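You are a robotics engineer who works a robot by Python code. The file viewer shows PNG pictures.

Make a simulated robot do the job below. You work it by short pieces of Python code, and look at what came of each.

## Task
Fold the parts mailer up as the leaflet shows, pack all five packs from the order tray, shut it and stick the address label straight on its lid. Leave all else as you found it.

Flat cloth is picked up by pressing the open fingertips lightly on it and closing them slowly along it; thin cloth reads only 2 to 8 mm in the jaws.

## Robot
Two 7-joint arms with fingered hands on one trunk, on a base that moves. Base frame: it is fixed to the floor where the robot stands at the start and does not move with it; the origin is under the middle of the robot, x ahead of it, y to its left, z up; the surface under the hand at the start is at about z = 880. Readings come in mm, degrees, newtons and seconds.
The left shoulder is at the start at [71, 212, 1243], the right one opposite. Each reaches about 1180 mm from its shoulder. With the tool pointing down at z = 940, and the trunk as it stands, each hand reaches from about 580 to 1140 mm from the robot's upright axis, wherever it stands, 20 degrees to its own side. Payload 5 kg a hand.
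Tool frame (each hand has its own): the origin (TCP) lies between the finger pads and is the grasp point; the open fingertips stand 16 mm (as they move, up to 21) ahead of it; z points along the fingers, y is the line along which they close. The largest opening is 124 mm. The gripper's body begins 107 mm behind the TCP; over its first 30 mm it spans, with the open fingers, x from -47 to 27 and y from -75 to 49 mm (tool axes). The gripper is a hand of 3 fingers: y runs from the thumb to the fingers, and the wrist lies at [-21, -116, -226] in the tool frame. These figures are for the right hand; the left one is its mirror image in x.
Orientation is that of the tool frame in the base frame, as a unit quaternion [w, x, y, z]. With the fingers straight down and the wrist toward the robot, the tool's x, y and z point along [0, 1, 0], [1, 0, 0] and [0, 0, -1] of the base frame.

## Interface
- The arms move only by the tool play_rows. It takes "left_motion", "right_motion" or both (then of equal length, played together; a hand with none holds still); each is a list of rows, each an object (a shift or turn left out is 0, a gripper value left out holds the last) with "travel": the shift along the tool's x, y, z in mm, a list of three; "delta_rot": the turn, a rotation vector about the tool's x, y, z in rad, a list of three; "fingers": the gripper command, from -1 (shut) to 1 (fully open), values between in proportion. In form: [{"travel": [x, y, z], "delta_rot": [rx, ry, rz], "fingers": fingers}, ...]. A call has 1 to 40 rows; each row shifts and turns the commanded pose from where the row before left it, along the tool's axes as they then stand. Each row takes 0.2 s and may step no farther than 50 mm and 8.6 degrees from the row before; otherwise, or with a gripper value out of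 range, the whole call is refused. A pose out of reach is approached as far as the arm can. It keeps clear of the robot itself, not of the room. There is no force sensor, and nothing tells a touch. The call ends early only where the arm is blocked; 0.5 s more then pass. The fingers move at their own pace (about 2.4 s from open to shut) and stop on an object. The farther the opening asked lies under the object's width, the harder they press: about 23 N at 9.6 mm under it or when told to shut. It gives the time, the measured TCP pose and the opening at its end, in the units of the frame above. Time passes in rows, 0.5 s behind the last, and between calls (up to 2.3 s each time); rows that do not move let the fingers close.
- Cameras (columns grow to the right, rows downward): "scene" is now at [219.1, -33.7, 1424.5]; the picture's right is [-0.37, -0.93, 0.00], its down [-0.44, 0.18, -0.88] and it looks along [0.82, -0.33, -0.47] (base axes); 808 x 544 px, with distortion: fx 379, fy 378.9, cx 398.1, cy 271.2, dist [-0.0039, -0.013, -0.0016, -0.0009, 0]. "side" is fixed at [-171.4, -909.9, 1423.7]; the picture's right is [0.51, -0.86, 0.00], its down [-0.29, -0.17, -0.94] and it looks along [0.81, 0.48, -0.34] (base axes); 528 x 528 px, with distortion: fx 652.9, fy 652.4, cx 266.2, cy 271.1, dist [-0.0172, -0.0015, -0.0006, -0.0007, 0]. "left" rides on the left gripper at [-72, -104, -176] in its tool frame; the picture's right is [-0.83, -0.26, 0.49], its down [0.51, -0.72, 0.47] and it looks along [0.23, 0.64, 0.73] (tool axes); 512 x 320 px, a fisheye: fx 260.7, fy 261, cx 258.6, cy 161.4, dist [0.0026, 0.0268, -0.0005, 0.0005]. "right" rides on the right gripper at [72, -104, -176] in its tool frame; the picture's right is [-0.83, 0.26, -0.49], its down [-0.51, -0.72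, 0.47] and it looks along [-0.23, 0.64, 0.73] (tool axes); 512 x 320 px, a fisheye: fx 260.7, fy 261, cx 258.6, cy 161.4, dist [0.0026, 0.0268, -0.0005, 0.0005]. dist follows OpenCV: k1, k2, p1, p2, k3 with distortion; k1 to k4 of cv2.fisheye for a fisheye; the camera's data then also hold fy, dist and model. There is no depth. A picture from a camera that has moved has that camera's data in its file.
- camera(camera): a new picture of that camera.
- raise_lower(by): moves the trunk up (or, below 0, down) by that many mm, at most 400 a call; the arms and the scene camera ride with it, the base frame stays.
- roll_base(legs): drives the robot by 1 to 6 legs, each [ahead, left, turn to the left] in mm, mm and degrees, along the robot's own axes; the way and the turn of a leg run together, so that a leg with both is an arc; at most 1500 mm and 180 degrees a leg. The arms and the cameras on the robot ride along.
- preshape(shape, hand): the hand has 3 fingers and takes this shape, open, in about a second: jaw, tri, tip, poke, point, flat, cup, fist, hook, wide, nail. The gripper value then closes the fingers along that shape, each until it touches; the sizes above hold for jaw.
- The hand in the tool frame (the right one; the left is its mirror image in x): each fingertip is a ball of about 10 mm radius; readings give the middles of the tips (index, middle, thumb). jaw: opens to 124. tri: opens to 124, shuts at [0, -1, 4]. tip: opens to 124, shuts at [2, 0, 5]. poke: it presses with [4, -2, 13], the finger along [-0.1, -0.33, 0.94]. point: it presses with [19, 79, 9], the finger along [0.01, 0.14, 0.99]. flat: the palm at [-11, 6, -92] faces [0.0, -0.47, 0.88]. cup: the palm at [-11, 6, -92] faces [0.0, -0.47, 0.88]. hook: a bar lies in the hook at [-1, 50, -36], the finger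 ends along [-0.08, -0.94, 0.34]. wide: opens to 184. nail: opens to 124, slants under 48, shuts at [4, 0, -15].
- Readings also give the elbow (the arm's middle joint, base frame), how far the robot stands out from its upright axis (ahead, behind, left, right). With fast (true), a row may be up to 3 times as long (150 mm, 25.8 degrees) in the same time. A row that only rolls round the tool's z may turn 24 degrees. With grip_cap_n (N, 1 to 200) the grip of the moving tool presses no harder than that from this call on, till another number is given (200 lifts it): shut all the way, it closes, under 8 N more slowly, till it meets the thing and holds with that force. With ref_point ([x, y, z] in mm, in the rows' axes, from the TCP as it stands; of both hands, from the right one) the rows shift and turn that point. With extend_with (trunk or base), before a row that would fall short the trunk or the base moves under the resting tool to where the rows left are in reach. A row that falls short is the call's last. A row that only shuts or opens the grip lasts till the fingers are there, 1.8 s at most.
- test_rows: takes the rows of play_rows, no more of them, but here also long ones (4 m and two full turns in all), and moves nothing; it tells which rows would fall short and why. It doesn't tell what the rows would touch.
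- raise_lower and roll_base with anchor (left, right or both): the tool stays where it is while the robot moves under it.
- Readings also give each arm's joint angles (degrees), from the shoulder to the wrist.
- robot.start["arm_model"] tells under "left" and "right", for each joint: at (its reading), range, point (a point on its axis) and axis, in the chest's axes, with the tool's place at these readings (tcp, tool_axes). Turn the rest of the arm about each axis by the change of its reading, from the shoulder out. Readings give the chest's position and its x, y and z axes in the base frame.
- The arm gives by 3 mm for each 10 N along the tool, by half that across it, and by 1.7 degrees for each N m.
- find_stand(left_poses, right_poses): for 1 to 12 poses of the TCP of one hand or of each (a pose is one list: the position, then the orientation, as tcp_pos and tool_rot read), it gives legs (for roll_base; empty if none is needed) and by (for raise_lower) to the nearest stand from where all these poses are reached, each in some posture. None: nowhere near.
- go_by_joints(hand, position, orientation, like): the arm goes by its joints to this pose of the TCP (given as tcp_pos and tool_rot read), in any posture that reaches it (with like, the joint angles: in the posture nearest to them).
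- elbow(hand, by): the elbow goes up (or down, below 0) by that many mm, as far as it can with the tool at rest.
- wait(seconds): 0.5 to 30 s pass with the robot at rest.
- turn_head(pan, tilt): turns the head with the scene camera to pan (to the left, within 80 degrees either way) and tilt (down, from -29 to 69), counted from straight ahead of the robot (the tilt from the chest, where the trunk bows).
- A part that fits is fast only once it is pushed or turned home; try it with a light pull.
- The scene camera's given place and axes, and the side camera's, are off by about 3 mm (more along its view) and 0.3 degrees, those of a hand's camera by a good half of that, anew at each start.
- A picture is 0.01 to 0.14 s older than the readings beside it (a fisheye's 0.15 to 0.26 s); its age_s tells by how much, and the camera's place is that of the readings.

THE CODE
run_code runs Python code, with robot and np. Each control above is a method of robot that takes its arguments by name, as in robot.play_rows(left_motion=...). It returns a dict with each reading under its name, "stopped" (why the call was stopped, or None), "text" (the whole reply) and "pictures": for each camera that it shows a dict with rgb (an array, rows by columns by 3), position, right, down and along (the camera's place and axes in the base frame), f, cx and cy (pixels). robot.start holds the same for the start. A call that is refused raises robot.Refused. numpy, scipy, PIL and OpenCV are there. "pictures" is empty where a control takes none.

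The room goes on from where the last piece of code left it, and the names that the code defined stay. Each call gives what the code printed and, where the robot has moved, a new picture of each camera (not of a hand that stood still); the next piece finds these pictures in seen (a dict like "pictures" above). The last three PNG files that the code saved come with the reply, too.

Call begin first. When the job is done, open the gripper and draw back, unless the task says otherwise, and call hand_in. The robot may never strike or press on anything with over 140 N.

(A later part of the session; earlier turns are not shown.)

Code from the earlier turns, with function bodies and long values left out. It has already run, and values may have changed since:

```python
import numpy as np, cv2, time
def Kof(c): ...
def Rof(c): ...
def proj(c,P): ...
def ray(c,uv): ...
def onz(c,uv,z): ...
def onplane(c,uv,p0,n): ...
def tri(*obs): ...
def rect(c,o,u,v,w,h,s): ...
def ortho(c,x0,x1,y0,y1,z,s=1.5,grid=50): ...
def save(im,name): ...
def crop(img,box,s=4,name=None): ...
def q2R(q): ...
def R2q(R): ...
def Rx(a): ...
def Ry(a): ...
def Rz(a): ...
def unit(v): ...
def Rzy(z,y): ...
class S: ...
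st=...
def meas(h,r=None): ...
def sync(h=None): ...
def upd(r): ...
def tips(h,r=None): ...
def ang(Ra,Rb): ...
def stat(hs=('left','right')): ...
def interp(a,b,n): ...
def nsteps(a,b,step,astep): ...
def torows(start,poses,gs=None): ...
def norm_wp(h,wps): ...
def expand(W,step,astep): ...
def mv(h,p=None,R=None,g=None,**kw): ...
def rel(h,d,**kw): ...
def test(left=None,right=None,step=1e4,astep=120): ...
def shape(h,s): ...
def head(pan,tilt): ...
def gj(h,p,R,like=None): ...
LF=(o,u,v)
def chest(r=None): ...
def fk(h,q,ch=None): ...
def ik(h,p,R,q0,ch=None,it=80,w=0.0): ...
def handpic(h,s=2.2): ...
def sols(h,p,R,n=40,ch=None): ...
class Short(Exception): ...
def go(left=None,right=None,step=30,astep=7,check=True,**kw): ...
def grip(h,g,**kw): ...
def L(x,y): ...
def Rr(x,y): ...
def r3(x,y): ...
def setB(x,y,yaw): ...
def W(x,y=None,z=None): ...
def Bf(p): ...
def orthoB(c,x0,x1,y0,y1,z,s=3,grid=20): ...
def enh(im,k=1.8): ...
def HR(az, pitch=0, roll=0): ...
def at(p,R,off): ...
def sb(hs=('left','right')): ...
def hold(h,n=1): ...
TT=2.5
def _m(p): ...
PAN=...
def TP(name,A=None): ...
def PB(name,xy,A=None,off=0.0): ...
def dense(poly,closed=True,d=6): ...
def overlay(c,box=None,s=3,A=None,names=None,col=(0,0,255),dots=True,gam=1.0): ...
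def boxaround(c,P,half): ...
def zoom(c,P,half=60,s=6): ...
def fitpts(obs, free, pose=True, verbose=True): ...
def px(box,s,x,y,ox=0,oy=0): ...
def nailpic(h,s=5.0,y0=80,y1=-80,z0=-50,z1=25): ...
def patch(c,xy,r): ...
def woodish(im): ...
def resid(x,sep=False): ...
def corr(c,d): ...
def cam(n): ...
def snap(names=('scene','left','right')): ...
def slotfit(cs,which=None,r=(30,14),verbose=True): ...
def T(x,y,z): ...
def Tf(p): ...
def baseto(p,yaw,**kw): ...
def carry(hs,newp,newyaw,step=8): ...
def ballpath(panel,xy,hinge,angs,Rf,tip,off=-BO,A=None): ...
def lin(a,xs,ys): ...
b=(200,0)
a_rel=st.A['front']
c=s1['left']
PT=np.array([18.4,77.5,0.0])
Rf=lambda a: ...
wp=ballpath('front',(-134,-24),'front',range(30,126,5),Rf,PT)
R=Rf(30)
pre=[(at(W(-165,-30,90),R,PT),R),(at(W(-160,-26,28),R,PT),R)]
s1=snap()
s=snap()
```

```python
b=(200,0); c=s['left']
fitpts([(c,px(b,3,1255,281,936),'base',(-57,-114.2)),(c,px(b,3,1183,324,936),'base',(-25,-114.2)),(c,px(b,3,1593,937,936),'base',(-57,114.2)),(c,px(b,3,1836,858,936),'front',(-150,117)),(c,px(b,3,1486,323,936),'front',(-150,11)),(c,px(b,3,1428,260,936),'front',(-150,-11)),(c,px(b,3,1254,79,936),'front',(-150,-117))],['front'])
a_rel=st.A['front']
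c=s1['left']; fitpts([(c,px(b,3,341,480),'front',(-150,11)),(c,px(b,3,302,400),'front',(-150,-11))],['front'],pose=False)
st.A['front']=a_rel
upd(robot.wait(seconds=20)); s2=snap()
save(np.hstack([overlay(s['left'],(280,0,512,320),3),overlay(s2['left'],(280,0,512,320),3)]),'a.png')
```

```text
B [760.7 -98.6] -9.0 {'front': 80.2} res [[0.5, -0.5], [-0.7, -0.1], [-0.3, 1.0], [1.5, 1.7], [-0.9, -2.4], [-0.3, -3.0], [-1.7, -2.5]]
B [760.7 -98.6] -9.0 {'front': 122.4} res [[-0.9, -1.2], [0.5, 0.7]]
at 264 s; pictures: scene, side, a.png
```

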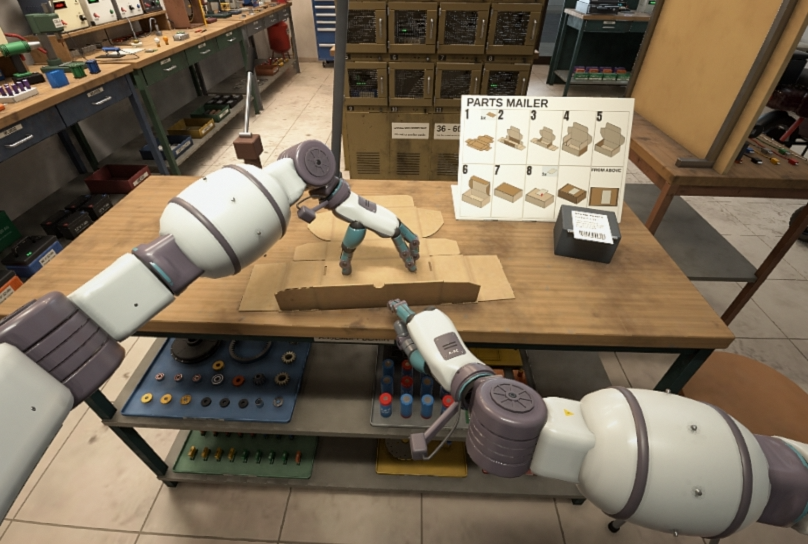

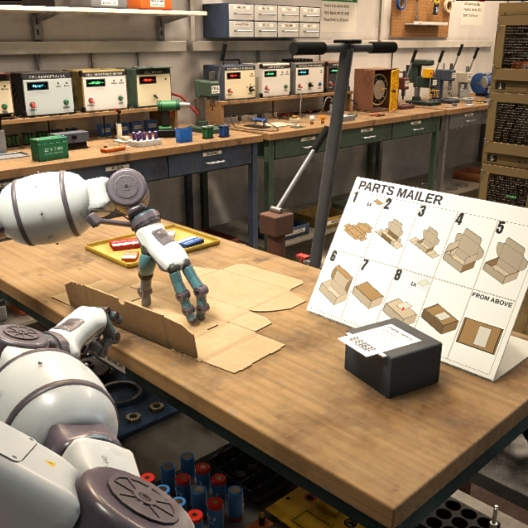

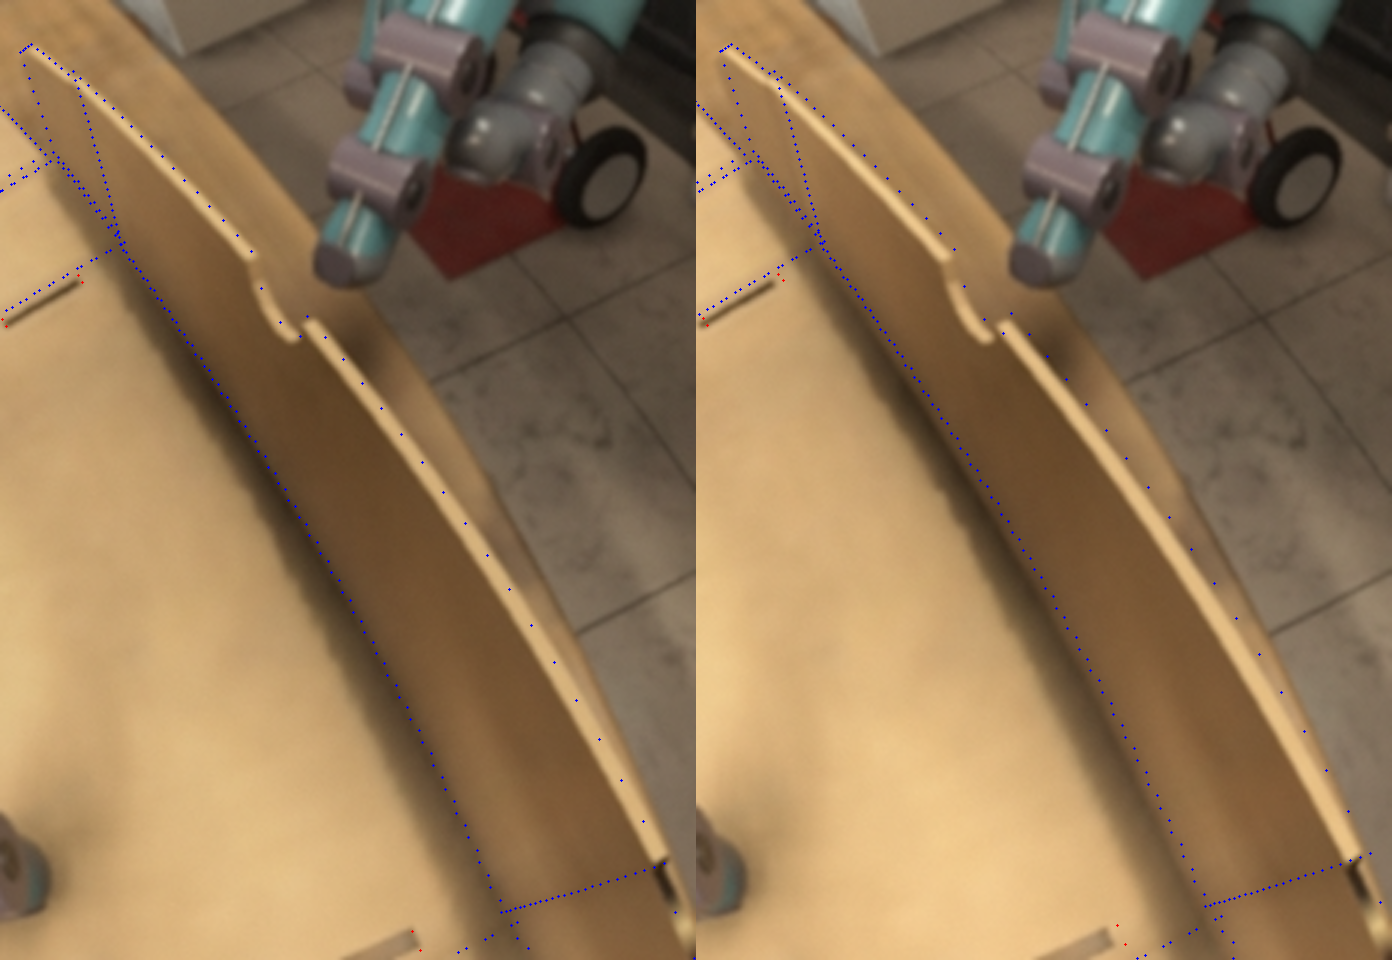

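```python
go(right=ballpath('front',(-134,-24),'front',range(70,126,5),Rf,PT),step=8); 
upd(robot.wait(seconds=15)); s1=snap()
go(right=ballpath('front',(-134,-24),'front',range(120,59,-10),Rf,PT),step=10); sb()
s=snap()
save(np.hstack([overlay(s1['left'],(280,0,512,320),3,A={'front':122.4}),overlay(s['left'],(280,0,512,320),3)]),'a.png')
```

```text
L B [30.1 -2.9 15.1] err [-0.3 -2.4  6.1] 1.2deg open 112.1 tipsB [[24.4, -75.0, 12.2], [49.6, -73.9, 12.8], [26.1, 63.5, 11.8]] j [91, 26, -58, 71, 90, -73, -50]
R B [-170.8  -58.    -0.6] err [-0.4 -0.2  0.9] 0.2deg open 119.0 tipsB [[-115.9, -24.2, 45.8], [-214.5, -83.3, 48.9], [-167.6, -33.4, 48.4]] j [70, 48, -77, 130, -18, -61, 79]
at 287 s; pictures: scene, right, side, a.png
```

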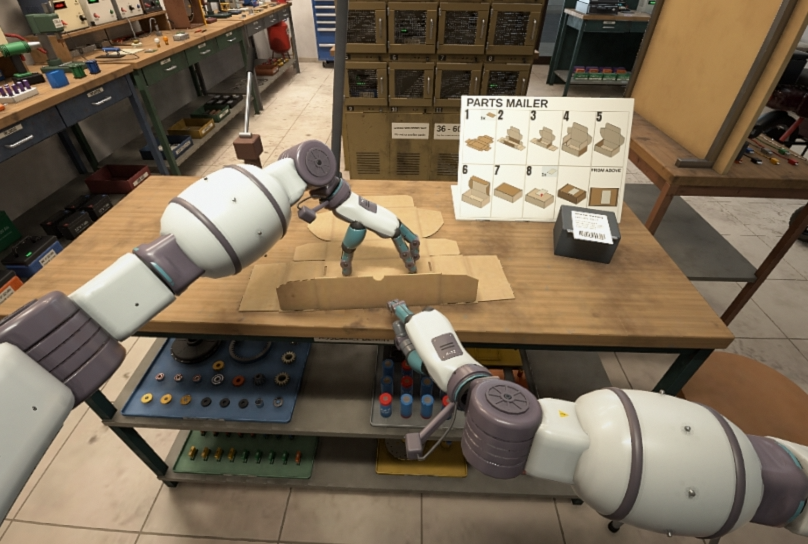

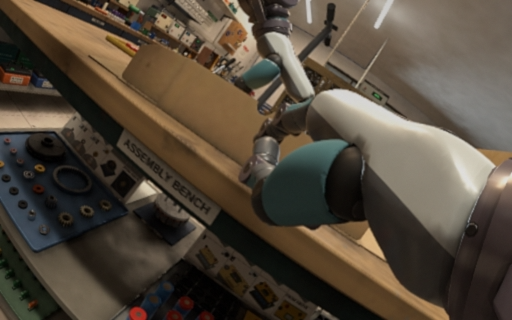

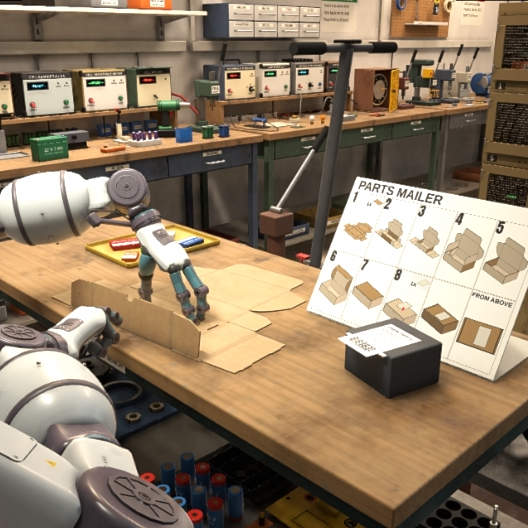

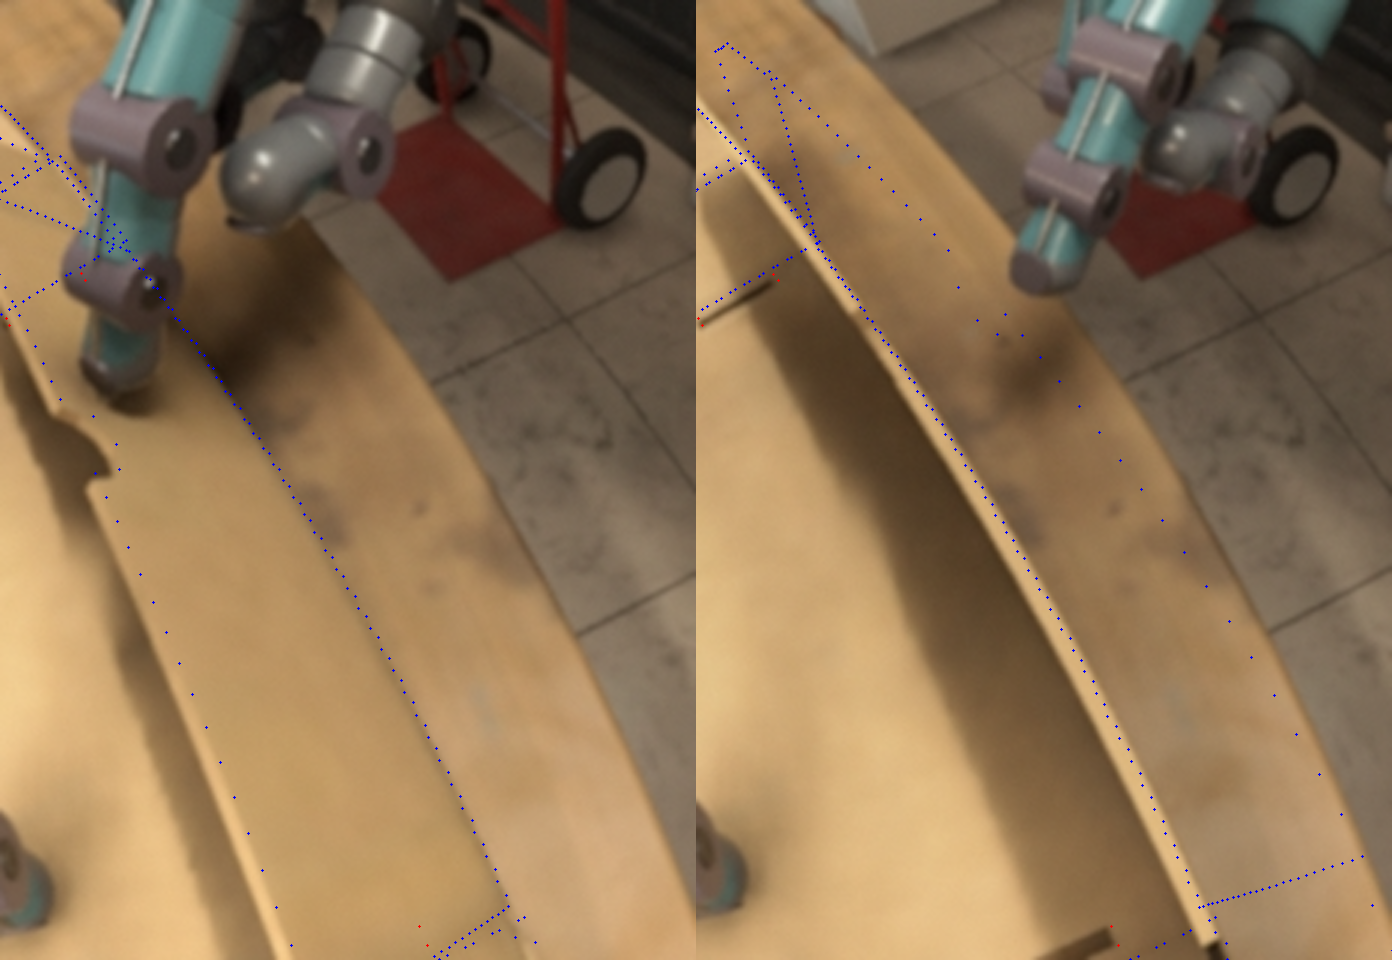

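```python
b=(280,0); c=s['left']
fitpts([(c,px(b,3,1208,943,696),'front',(-150,117)),(c,px(b,3,745,168,696),'front',(-150,-117))],['front'],pose=False)
a_rel=st.A['front']
c=s1['left']; fitpts([(c,px(b,3,92,490),'front',(-150,11)),(c,px(b,3,55,410),'front',(-150,-11))],['front'],pose=False)
st.A['front']=a_rel
sd=cam('side')
save(np.hstack([overlay(s['scene'],(230,180,530,340),3),overlay(sd,(40,240,320,400),3)]),'a.png')
```

```text
B [760.7 -98.6] -9.0 {'front': 98.3} res [[0.4, 0.5], [-13.4, -20.0]]
B [760.7 -98.6] -9.0 {'front': 124.9} res [[-1.8, -2.0], [-0.6, -0.0]]
at 289 s; pictures: a.png
```

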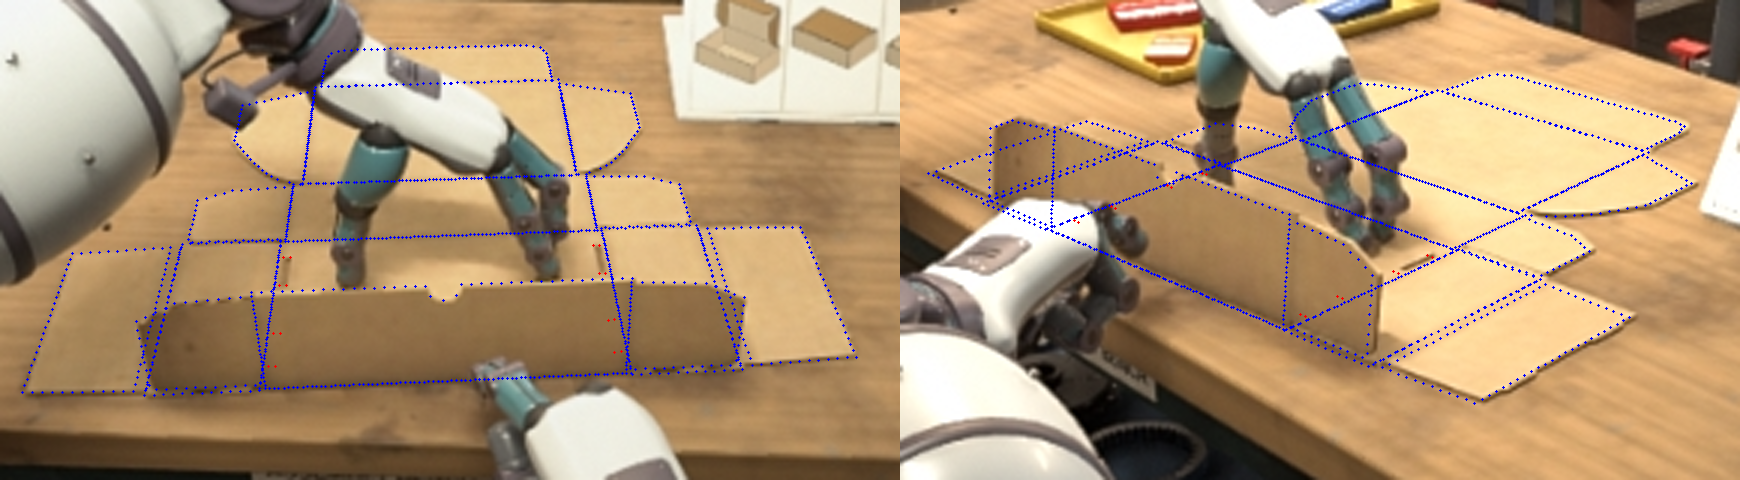

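```python
save(np.hstack([overlay(s1['left'],(200,0,512,320),3,A={'front':125}),overlay(s['left'],(200,0,512,320),3)]),'a.png')
save(overlay(s['right'],(60,0,300,200),5),'b.png')
```

```text
at 289 s; pictures: a.png, b.png
```

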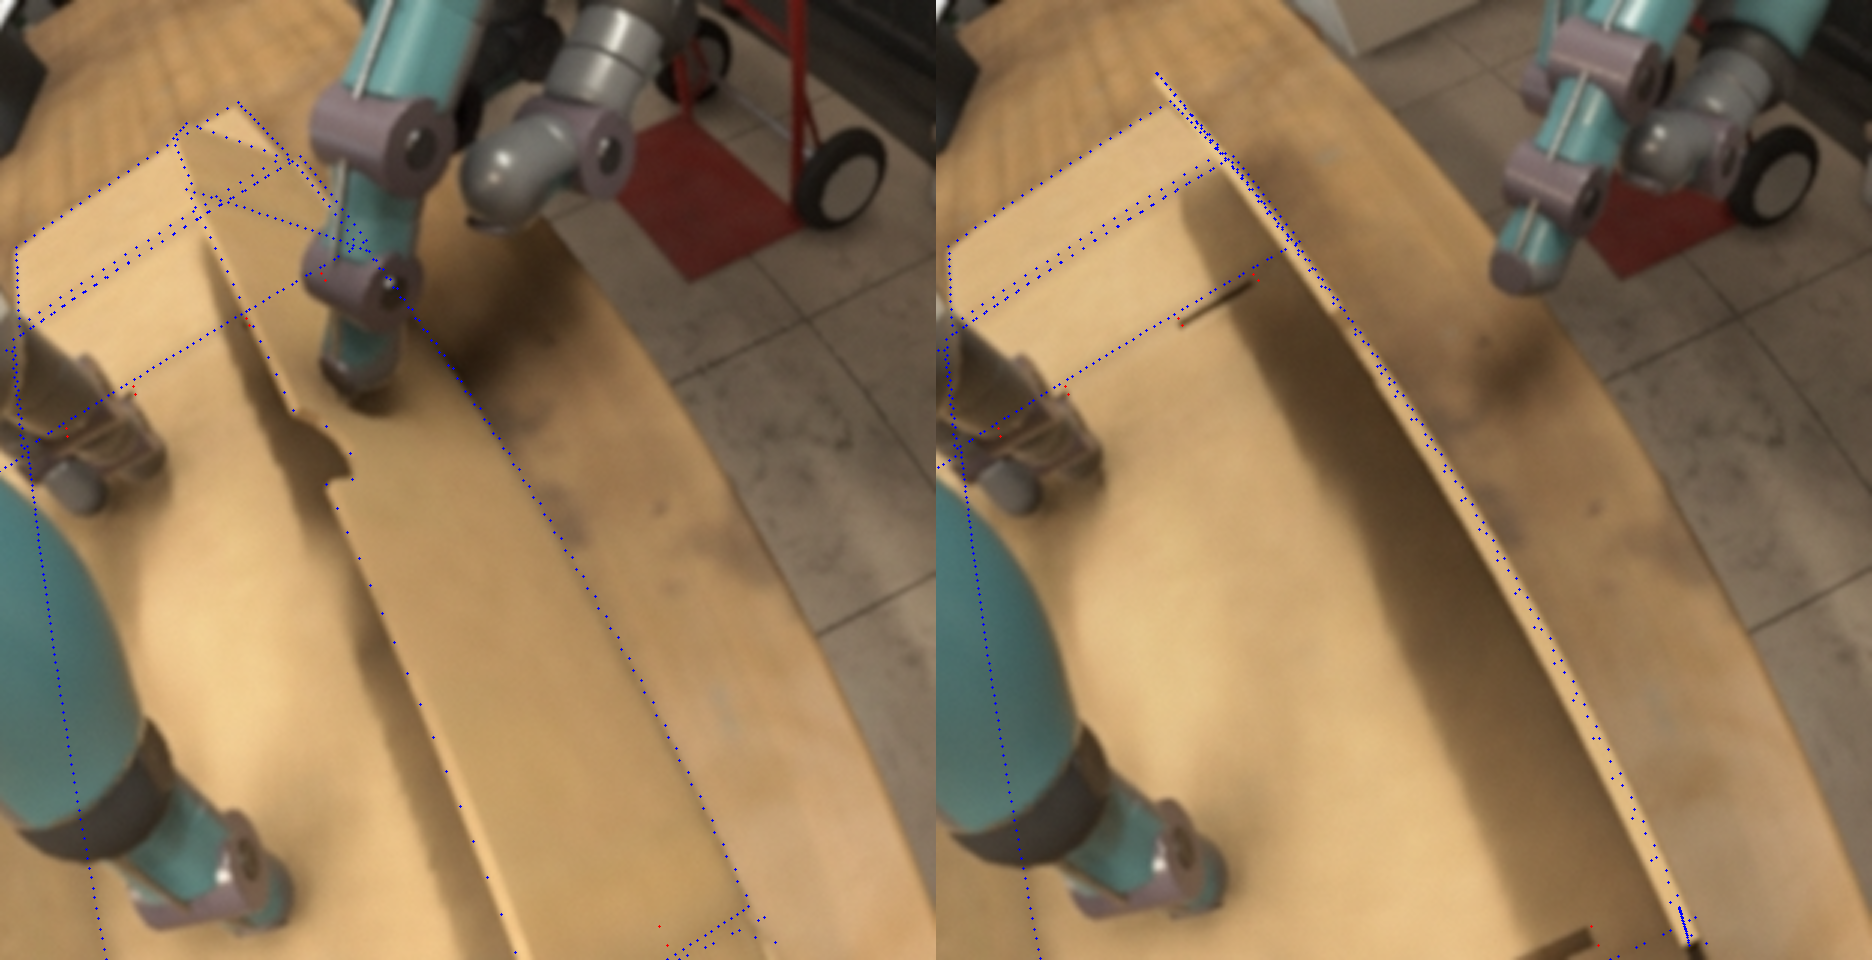

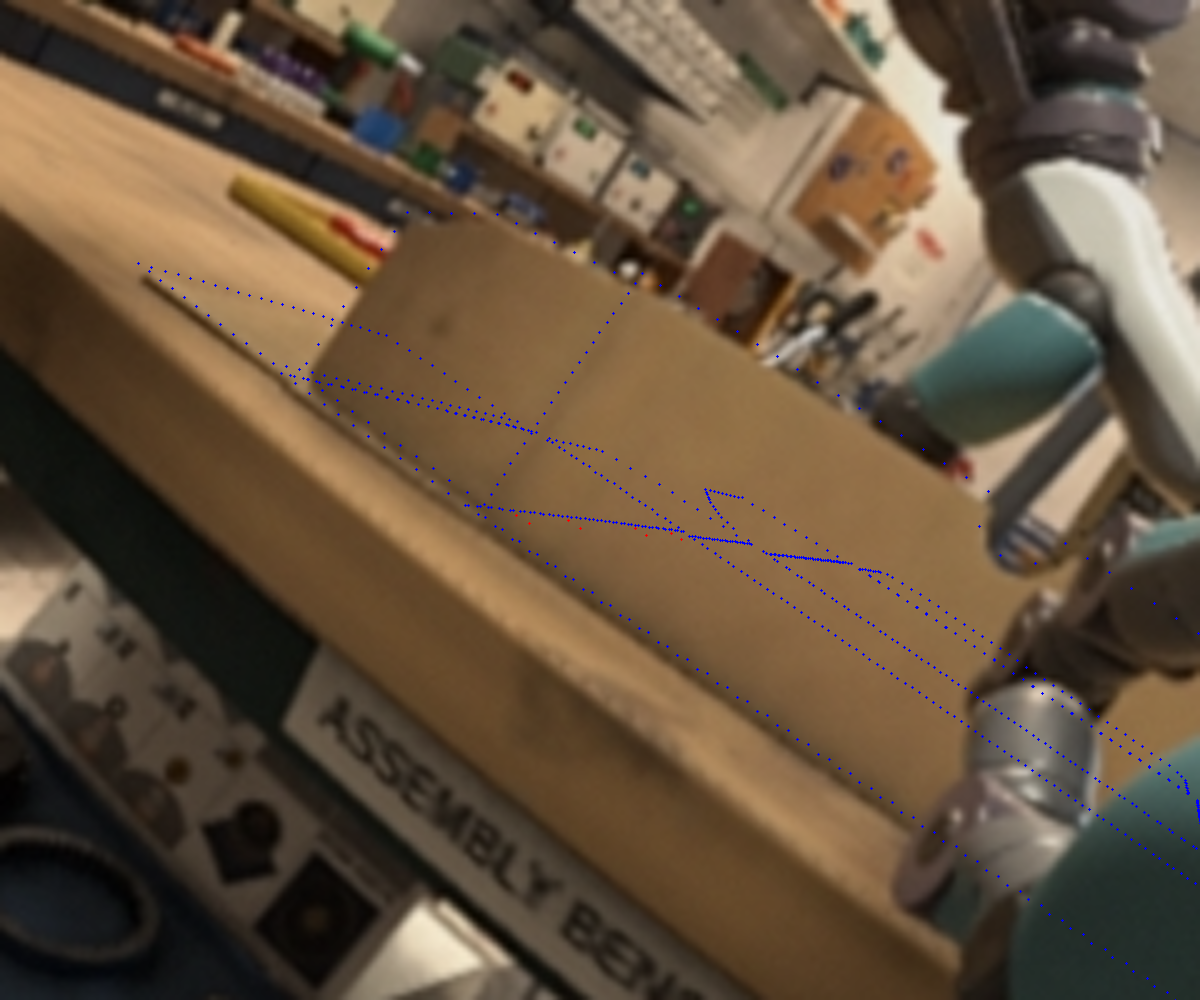

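```python
st.A['front']=99
def tiltpose(beta,Y=-45,r=50,k=0.55):
    F=np.array([76.5-153*np.cos(np.radians(beta)),Y,1.25+153*np.sin(np.radians(beta))]); phi=99+k*beta
    g=F+r*np.array([-np.cos(np.radians(phi)),0,np.sin(np.radians(phi))]); R=HR(0,90-phi+6)
    return (at(W(g),R,[0,0,4]),R)
mv('right',W(-170,-70,110),HR(5,15)); shape('right','jaw'); grip('right',-0.2)
rel('left',[0,0,25]); print(test(left=[(W(104,15,45),HR(-88))]))
mv('left',W(104,15,45),HR(-88),g=0.8); 
p,R=tiltpose(0)
print(test(right=[(p+[0,0,55],R),(p,R)]+[tiltpose(b) for b in range(5,46,5)]))
s=snap(); slotfit([s['left'],s['right']])
save(np.hstack([overlay(s['left'],(200,0,512,320),3),overlay(s['right'],(0,0,312,320),3)]),'a.png')
```

```text
every row is in reach
left fingertips at the last pose, as now bent (base frame): [[849.0, -169.0, 922.0], [872.0, -173.0, 921.0], [875.0, -29.0, 924.0]]
every row is in reach
right fingertips at the last pose, as now bent (base frame): [[782.0, -138.0, 1013.0], [778.0, -161.0, 1013.0], [719.0, -136.0, 1047.0]]
slots 2 shift [ 0.8 -0.9] 0.33 -> B [761.4 -99.6] -8.66 max res [0. 0.]
at 298 s; pictures: scene, right, left, side, a.png
```

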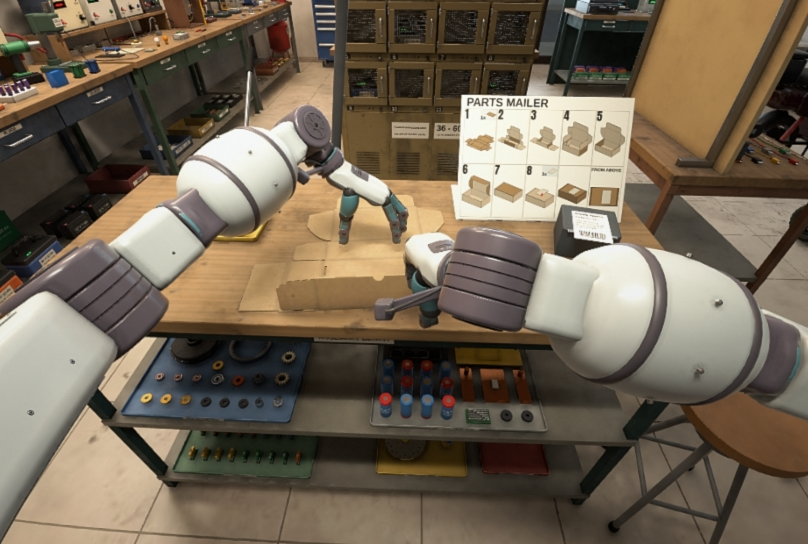

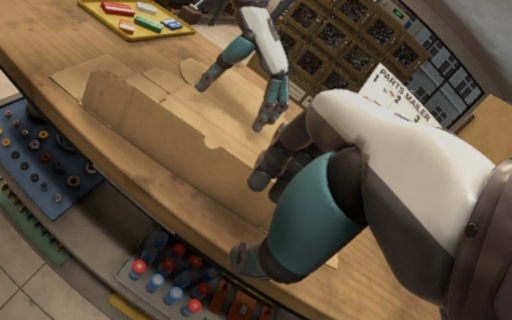

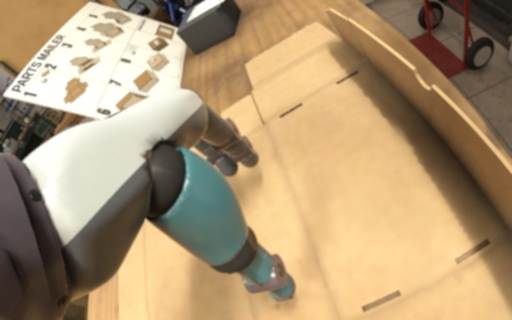

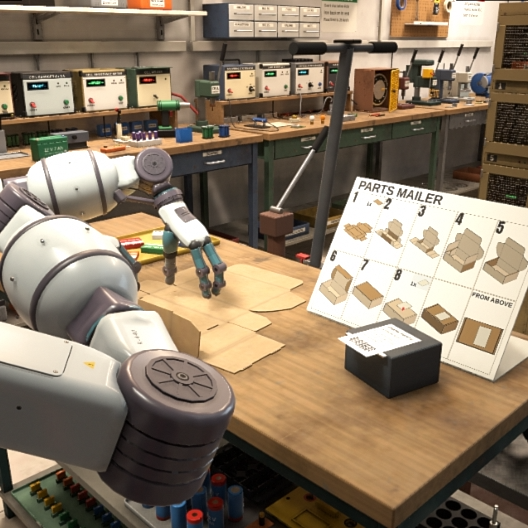

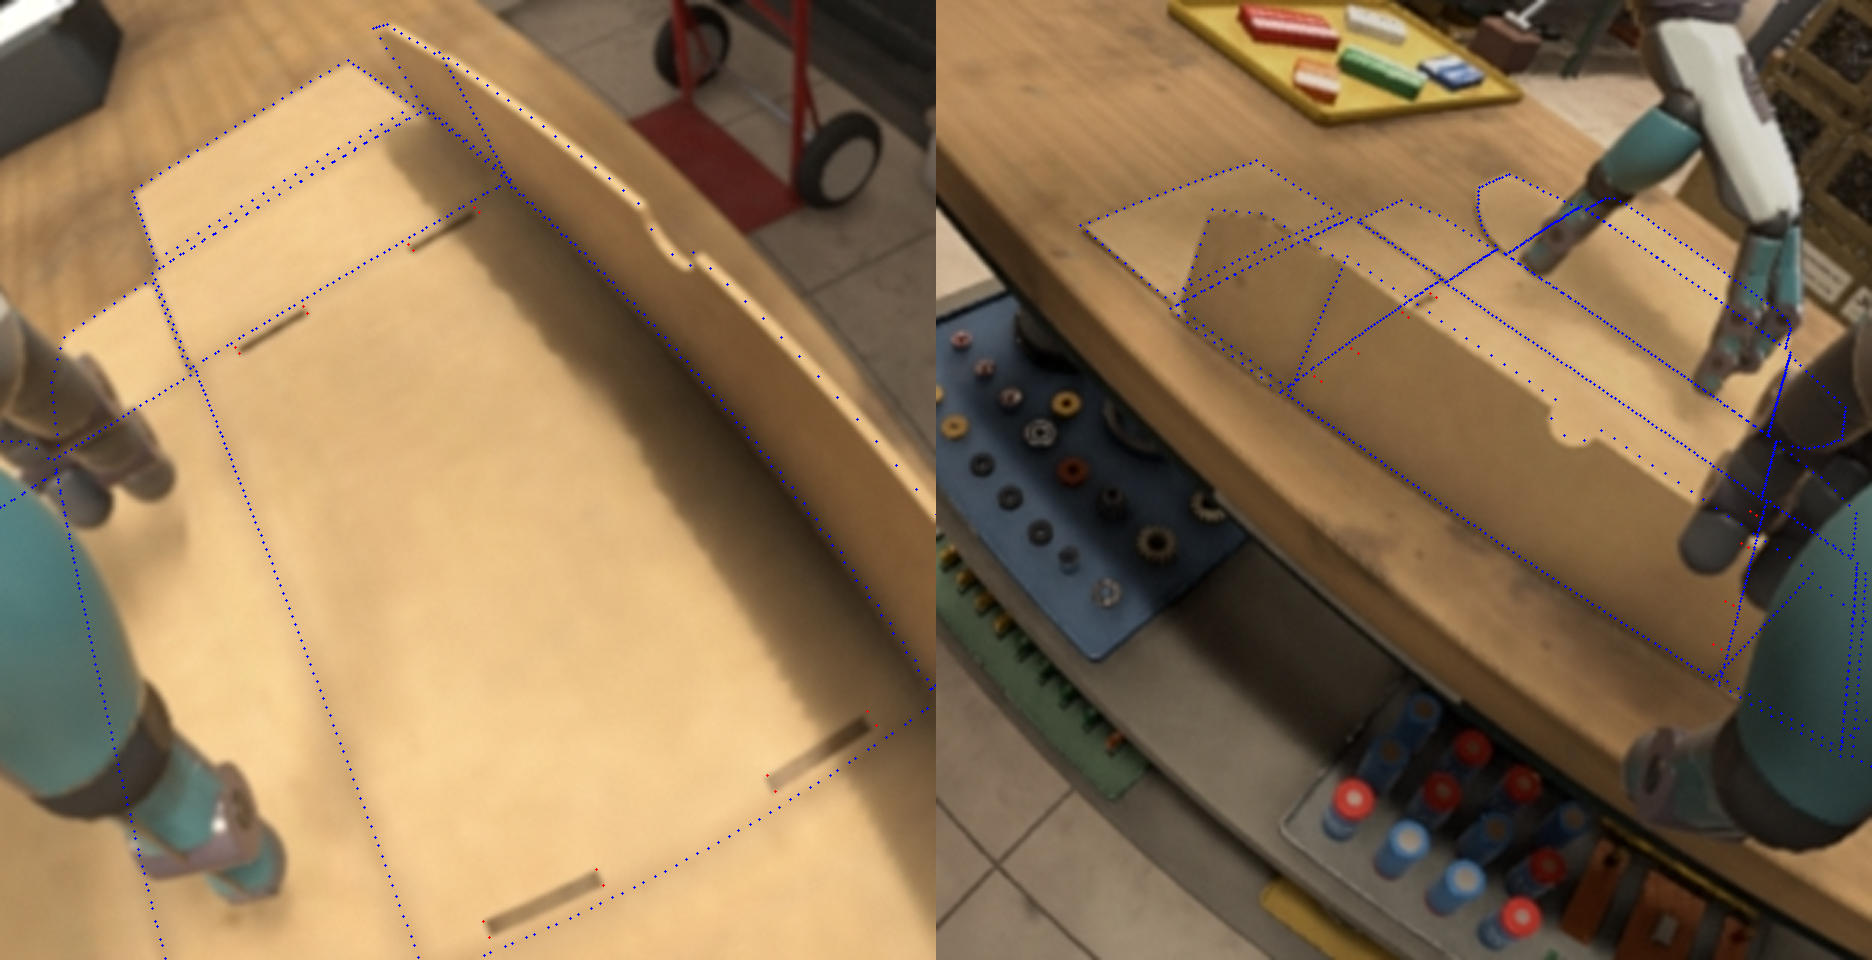

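```python
lib10 = r'''
def hand_spheres(h,tipsT=None):
    m=1 if h=='right' else -1; S_=[]
    def cap(a,b,r0,r1=None,n=4,tag=''):
        a=np.array(a,float);b=np.array(b,float); r1=r0 if r1 is None else r1
        for k in range(n+1): S_.append((a+(b-a)*k/n,r0+(r1-r0)*k/n,tag))
    cap([m*8,38,-100],[m*-8,-50,-155],14,22,5,'palm'); cap([m*-20,38,-100],[m*-25,-50,-155],14,22,5,'palm')
    cap([m*-20,-65,-165],[m*-21,-90,-192],30,32,1,'wrist')
    cap([m*72,-104,-180],[m*5,-85,-185],17,10,4,'cam')
    cap([m*8,-42,-118],[m*6,-50,-72],15,20,3,'thenar')
    return S_
def arm_spheres(h,q,ch=None):
    p,R,pts,axs=fk(h,q,ch); el,wr=pts[3],pts[5]; S_=[(p+R@c,r,t) for c,r,t in hand_spheres(h)]
    for k in (-1,0,1): S_.append((wr+axs[5]*k*18,48,'wristj'))
    for k in (-1,0,1): S_.append((el+axs[3]*k*20,62,'elbow'))
    for f,r in [(0.15,45),(0.3,42),(0.45,62),(0.53,74),(0.62,74),(0.7,60),(0.85,42)]: S_.append((el+(wr-el)*f,r,'fore'))
    for f in (0.3,0.5,0.7,0.85): S_.append((pts[1]+(el-pts[1])*f,52,'upper'))
    return S_
def drawarm(im,c,s=1,o=(0,0)):
    for h in ('left','right'):
        for p,r,t in arm_spheres(h,st.last[h+'_joint angles']):
            d=(p-c['position'])@Rof(c)[2]
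            if d<100: continue
            u=(proj(c,p)-o)*s; cv2.circle(im,(int(u[0]),int(u[1])),int(r*c['f']/d*s),(255,0,0),1)
    return im
'''
open('lib10.py','w').write(lib10); exec(lib10)
save(drawarm(crop(s['scene']['rgb'],(0,0,808,544),2).copy(),s['scene'],2),'a.png')
```

```text
at 298 s; pictures: a.png
```

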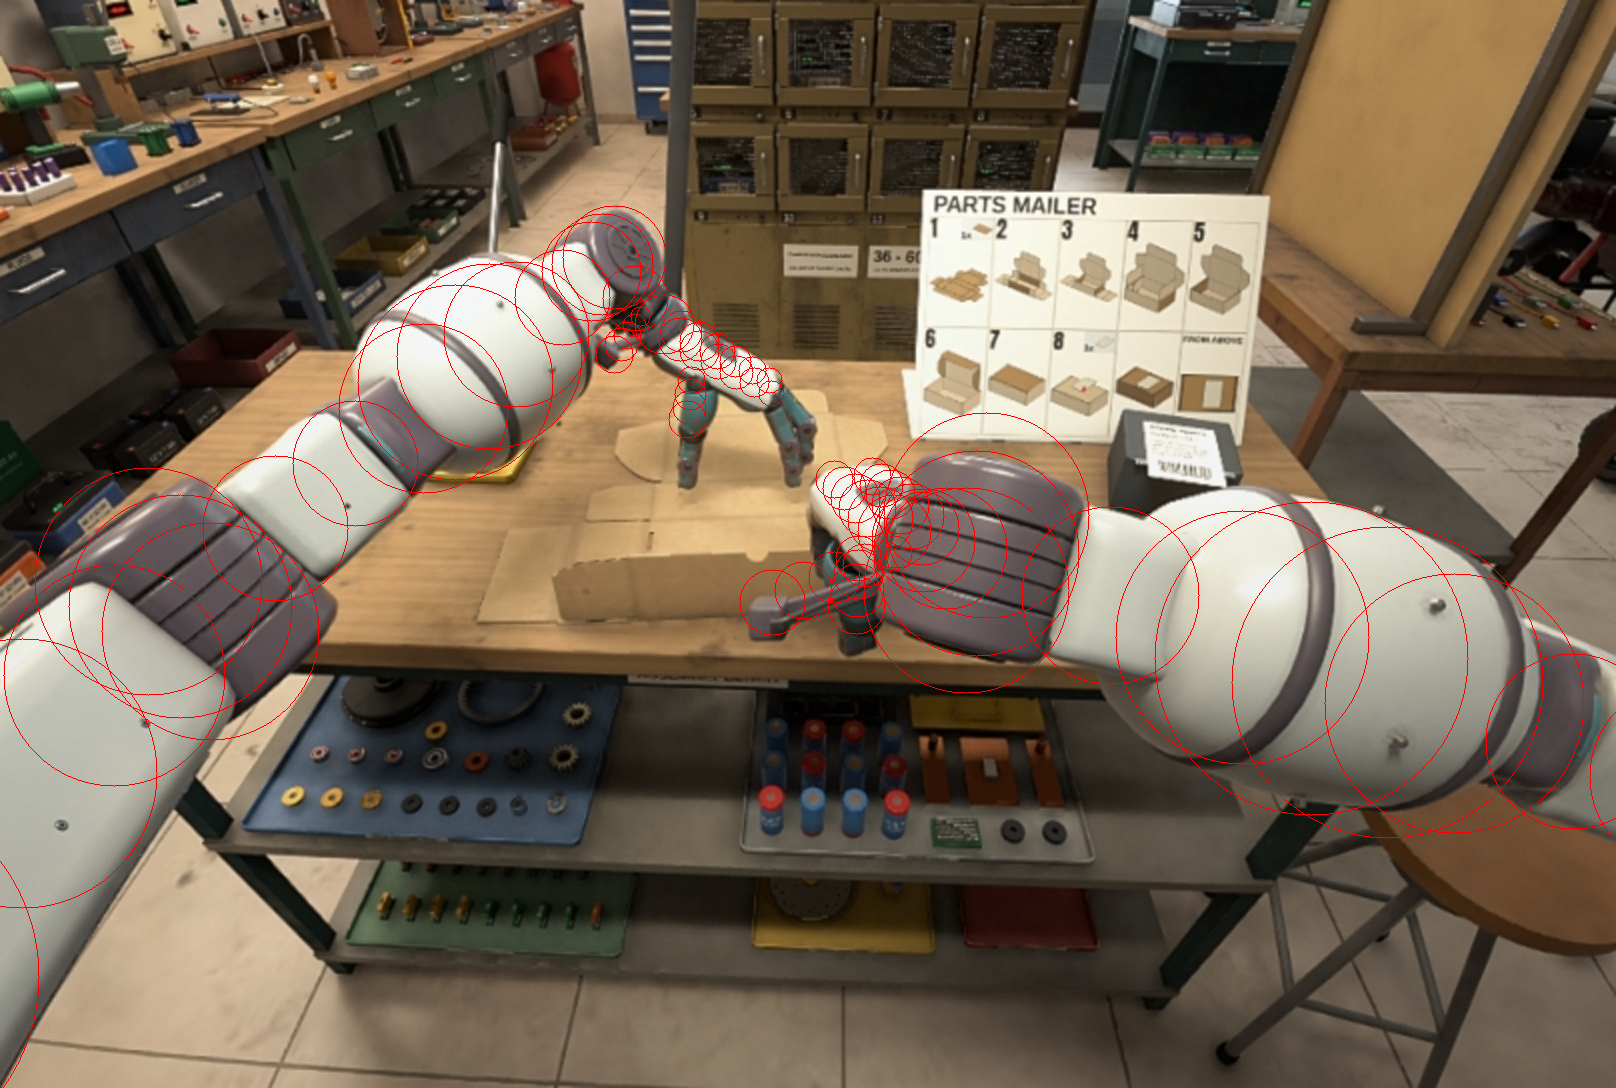

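```python
lib11 = r'''
FJ={('jaw',1):[[(9,48,-36),(9,60,-6),(9,71,4)],[(-16,72,-48),(-16,72,-13),(-16,72,5)],[(4,-52,-60),(1,-67,-17),(0,-72,2)]],
    ('jaw',0):[[(9,53,-37),(8,48,-6),(8,40,5)],[(-16,67,-43),(-16,55,-10),(-16,41,4)],[(4,-53,-58),(1,-54,-16),(0,-41,3)]],
    ('jaw',-1):[[(9,28,-35),(8,18,-5),(8,10,5)],[(-16,42,-36),(-16,24,-8),(-16,10,5)],[(4,-37,-58),(1,-23,-16),(0,-11,4)]],
    ('nail',0):[[(8,67,-49),(5,51,-20),(4,31,-15)],[(-14,37,-37),(-14,3,-38),(-13,-4,-57)],[(5,-57,-60),(3,-61,-23),(3,-32,-17)]],
    ('point',0):[[(15,65,-42),(18,76,-10),(18,78,2)],[(-14,30,-40),(-14,0,-45),(-14,-10,-65)],[(18,-24,-60),(24,15,-30),(24,38,-33)]],
    ('flat',0):[[(12,85,-60),(13,102,-33),(14,113,-24)],[(-15,92,-63),(-15,116,-37),(-15,129,-22)],[(35,0,-88),(48,45,-65),(53,68,-59)]],
    ('poke',0):[[(8,22,-38),(6,4,-9),(4,-3,2)],[(-14,42,-35),(-14,10,-36),(-13,-4,-50)],[(12,-52,-57),(20,-20,-25),(23,7,-44)]]}
def finger_spheres(h,shp,g):
    m=1 if h=='right' else -1
    if shp in('jaw','tip'):
        a,b,t=((('jaw',0),('jaw',1),g) if g>=0 else (('jaw',0),('jaw',-1),-g)); J=np.array(FJ[a],float)*(1-t)+np.array(FJ[b],float)*t
        if shp=='tip': J[1]=np.array(FJ[('nail',0)][1])
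    else: J=np.array(FJ[(shp,0)],float)
    S_=[]
    for f,(base,nm) in enumerate([((10,38,-98),'index'),((-18,38,-98),'middle'),((8,-42,-118),'thumb')]):
        P_=np.r_[[base],J[f]]*[m,1,1]
        for k,(r,n) in enumerate([(17 if f==2 else 12,5),(11.5,3),(11,2)]):
            for u in range(1,n+1): S_.append((P_[k]+(P_[k+1]-P_[k])*u/n,10.5 if (k==2 and u==n) else r,nm+('tip' if k==2 else str(k))))
    return S_
from matplotlib.path import Path as MPath
def _grid(poly,d=5):
    poly=np.array(poly,float); lo,hi=poly.min(0),poly.max(0); g=np.array([(x,y) for x in np.arange(lo[0],hi[0],d) for y in np.arange(lo[1],hi[1],d)])
    return np.r_[g[MPath(poly).contains_points(g)],dense(poly,d=3)]
GRID={k:_grid(PAN[k][3]) for k in PAN}
def _quad(o,a,b,d=10):
    o,a,b=[np.array(t,float) for t in (o,a,b)]; na,nb=int(np.linalg.norm(a)/d)+2,int(np.linalg.norm(b)/d)+2
    return np.array([o+a*i/(na-1)+b*j/(nb-1) for i in range(na) for j in range(nb)])
OBJ={'leaflet':_quad(LF[0],LF[1]*420,LF[2]*305)}
def clear(h,poses,A=None,shp=None,g=None,skip=(),xf=None,top=4,q0=None):
    # poses: list of (p,R); A: dict or list of dicts
    from scipy.spatial import cKDTree
    shp=shp or st.shape[h]; g=st.g[h] if g is None else g; q=q0 if q0 is not None else st.last[h+'_joint angles']; o='left' if h=='right' else 'right'
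    po,Ro=st.cmd[o]; oth=[(p,r) for p,r,t in arm_spheres(o,st.last[o+'_joint angles'])[len(hand_spheres(o)):]]+[(po+Ro@c,r) for c,r,t in hand_spheres(o)+finger_spheres(o,st.shape[o],st.g[o])]
    oc=np.array([a for a,b in oth]); orr=np.array([b for a,b in oth]); best={}
    for i,w in enumerate(poses):
        p,R=w[0],w[1]; gi=w[2] if len(w)>2 and w[2] is not None else g
        q,e,_=ik(h,p,R,q)
        S_=arm_spheres(h,q)[len(hand_spheres(h)):]+[(p+R@c,r,t) for c,r,t in hand_spheres(h)+finger_spheres(h,shp,gi)]
        C=np.array([a[0] for a in S_]); r=np.array([a[1] for a in S_]); tg=[a[2] for a in S_]
        Ai=A[i] if isinstance(A,list) else A; D={}
        for k in PAN:
            P_=PB(k,GRID[k],Ai); P_=xf(i,k,P_) if xf else P_
            D[k]=cKDTree(W(P_)).query(C)[0]-r-TT/2
        for k in OBJ: D[k]=cKDTree(OBJ[k]).query(C)[0]-r
        t=Tf(C); D['table']=np.hypot(np.maximum(-t[:,0],0),np.maximum(t[:,2],0))-r
        D['other']=(np.linalg.norm(C[:,None]-oc[None],axis=2)-orr[None]).min(1)-r
        if e>3: best[('IK','fail')]=(-e,i)
        for k,d in D.items():
            for j in np.argsort(d)[:12]:
                key=(tg[j],k)
                if key in skip or tg[j] in skip: continue
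                if key not in best or d[j]<best[key][0]: best[key]=(d[j],i)
    print(h,'clear:',[(k[0]+'/'+k[1],int(round(v[0])),v[1]) for k,v in sorted(best.items(),key=lambda kv:kv[1][0])[:top]])
'''
open('lib11.py','w').write(lib11)
try:
    exec(lib11)
except ImportError as e:
    print(e)
    lib11=lib11.replace("from matplotlib.path import Path as MPath\n","").replace("g[MPath(poly).contains_points(g)]","g[[cv2.pointPolygonTest(poly.astype(np.float32),(float(a),float(b)),False)>=0 for a,b in g]]")
    open('lib11.py','w').write(lib11); exec(lib11)
# dispenser as a box
lab=np.array([[730.6,-514.],[693,-580.6],[830.6,-570.5],[796.3,-636.3]]); dx=unit(np.r_[lab[2]-lab[0],0]); dy=np.cross([0,0,1],dx); lc=np.r_[lab.mean(0),880]
OBJ['disp']=np.r_[tuple(_quad(lc-dx*45-dy*62+[0,0,z],dx*130,dy*124) for z in (20,45,72))]
def xft(beta):
    Rb=Ry(beta); h=np.array([76.5,0,1.25])
    return lambda i,k,P_: P_ if k in('back','lid','eBL','eBR','wL','wR','tuck') else (P_-h)@Rb.T+h
for beta in (35,40,45):
    clear('left',[(W(104,15,15),HR(-88))],A={'front':99-0.45*beta},xf=xft(beta),skip=('indextip','middletip','thumbtip','index1','middle1','thumb1'))
clear('right',[tiltpose(b) for b in (0,20,40,45)],A={'front':0},g=-1)
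```

```text
No module named 'matplotlib'
left clear: [('fore/eFL', 17, 0), ('index0/base', 39, 0), ('cam/front', 41, 0), ('fore/front', 41, 0)]
left clear: [('fore/eFL', 11, 0), ('cam/front', 27, 0), ('cam/eFL', 30, 0), ('fore/front', 38, 0)]
left clear: [('fore/eFL', 7, 0), ('cam/front', 13, 0), ('cam/eFL', 16, 0), ('fore/front', 33, 0)]
right clear: [('middletip/base', 36, 0), ('indextip/base', 36, 0), ('middle0/other', 37, 3), ('index0/other', 38, 3)]
at 298 s; pictures: none, as the robot has not moved
```

```python
upd(robot.elbow(hand='left',by=60)); print(st.last['left_elbow'])
mv('left',W(103,15,24)); mv('left',W(103,15,10),step=5)
p,R=tiltpose(0)
go(right=[(p+[-10,0,65],R),(p+[0,0,50],R)],step=25); mv('right',p,R,step=10); grip('right',-1,grip_cap_n=200); hold('right',2); sb()
go(right=[tiltpose(b) for b in range(2,21,2)],step=8); sb()
s=snap(); save(np.hstack([crop(s['left']['rgb'],(200,0,512,320),3),crop(s['right']['rgb'],(0,0,312,320),3)]),'a.png')
```

```text
[547.4, 276.5, 1162.2]
L B [103.7  14.6  17.2] err [ 0.7 -0.4  7.2] 1.2deg open 113.3 tipsB [[97.8, -52.2, 13.1], [121.6, -51.3, 13.7], [101.3, 80.9, 12.2]] j [104, 22, -78, 51, 110, -68, -64]
R B [-67.9 -46.5  55.1] err [ 0.6 -1.5  0.5] 0.4deg open 0.0 tipsB [[-63.1, -31.1, 49.8], [-62.1, -62.8, 50.7], [-79.5, -42.8, 51.4]] j [92, 31, -68, 107, 40, -88, 62]
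L B [104.6  13.1  16.9] err [ 1.6 -1.9  6.9] 1.0deg open 111.3 tipsB [[99.6, -49.9, 11.4], [123.5, -53.2, 13.5], [103.3, 77.4, 12.4]] j [104, 22, -78, 51, 110, -68, -64]
R B [-49.7 -45.1 102.3] err [-0.5 -0.1 -2.1] 0.2deg open 0.0 tipsB [[-44.8, -36.8, 96.4], [-43.8, -61.3, 97.6], [-61.8, -44.0, 102.0]] j [97, 26, -64, 97, 53, -95, 56]
at 310 s; pictures: scene, right, left, side, a.png
```

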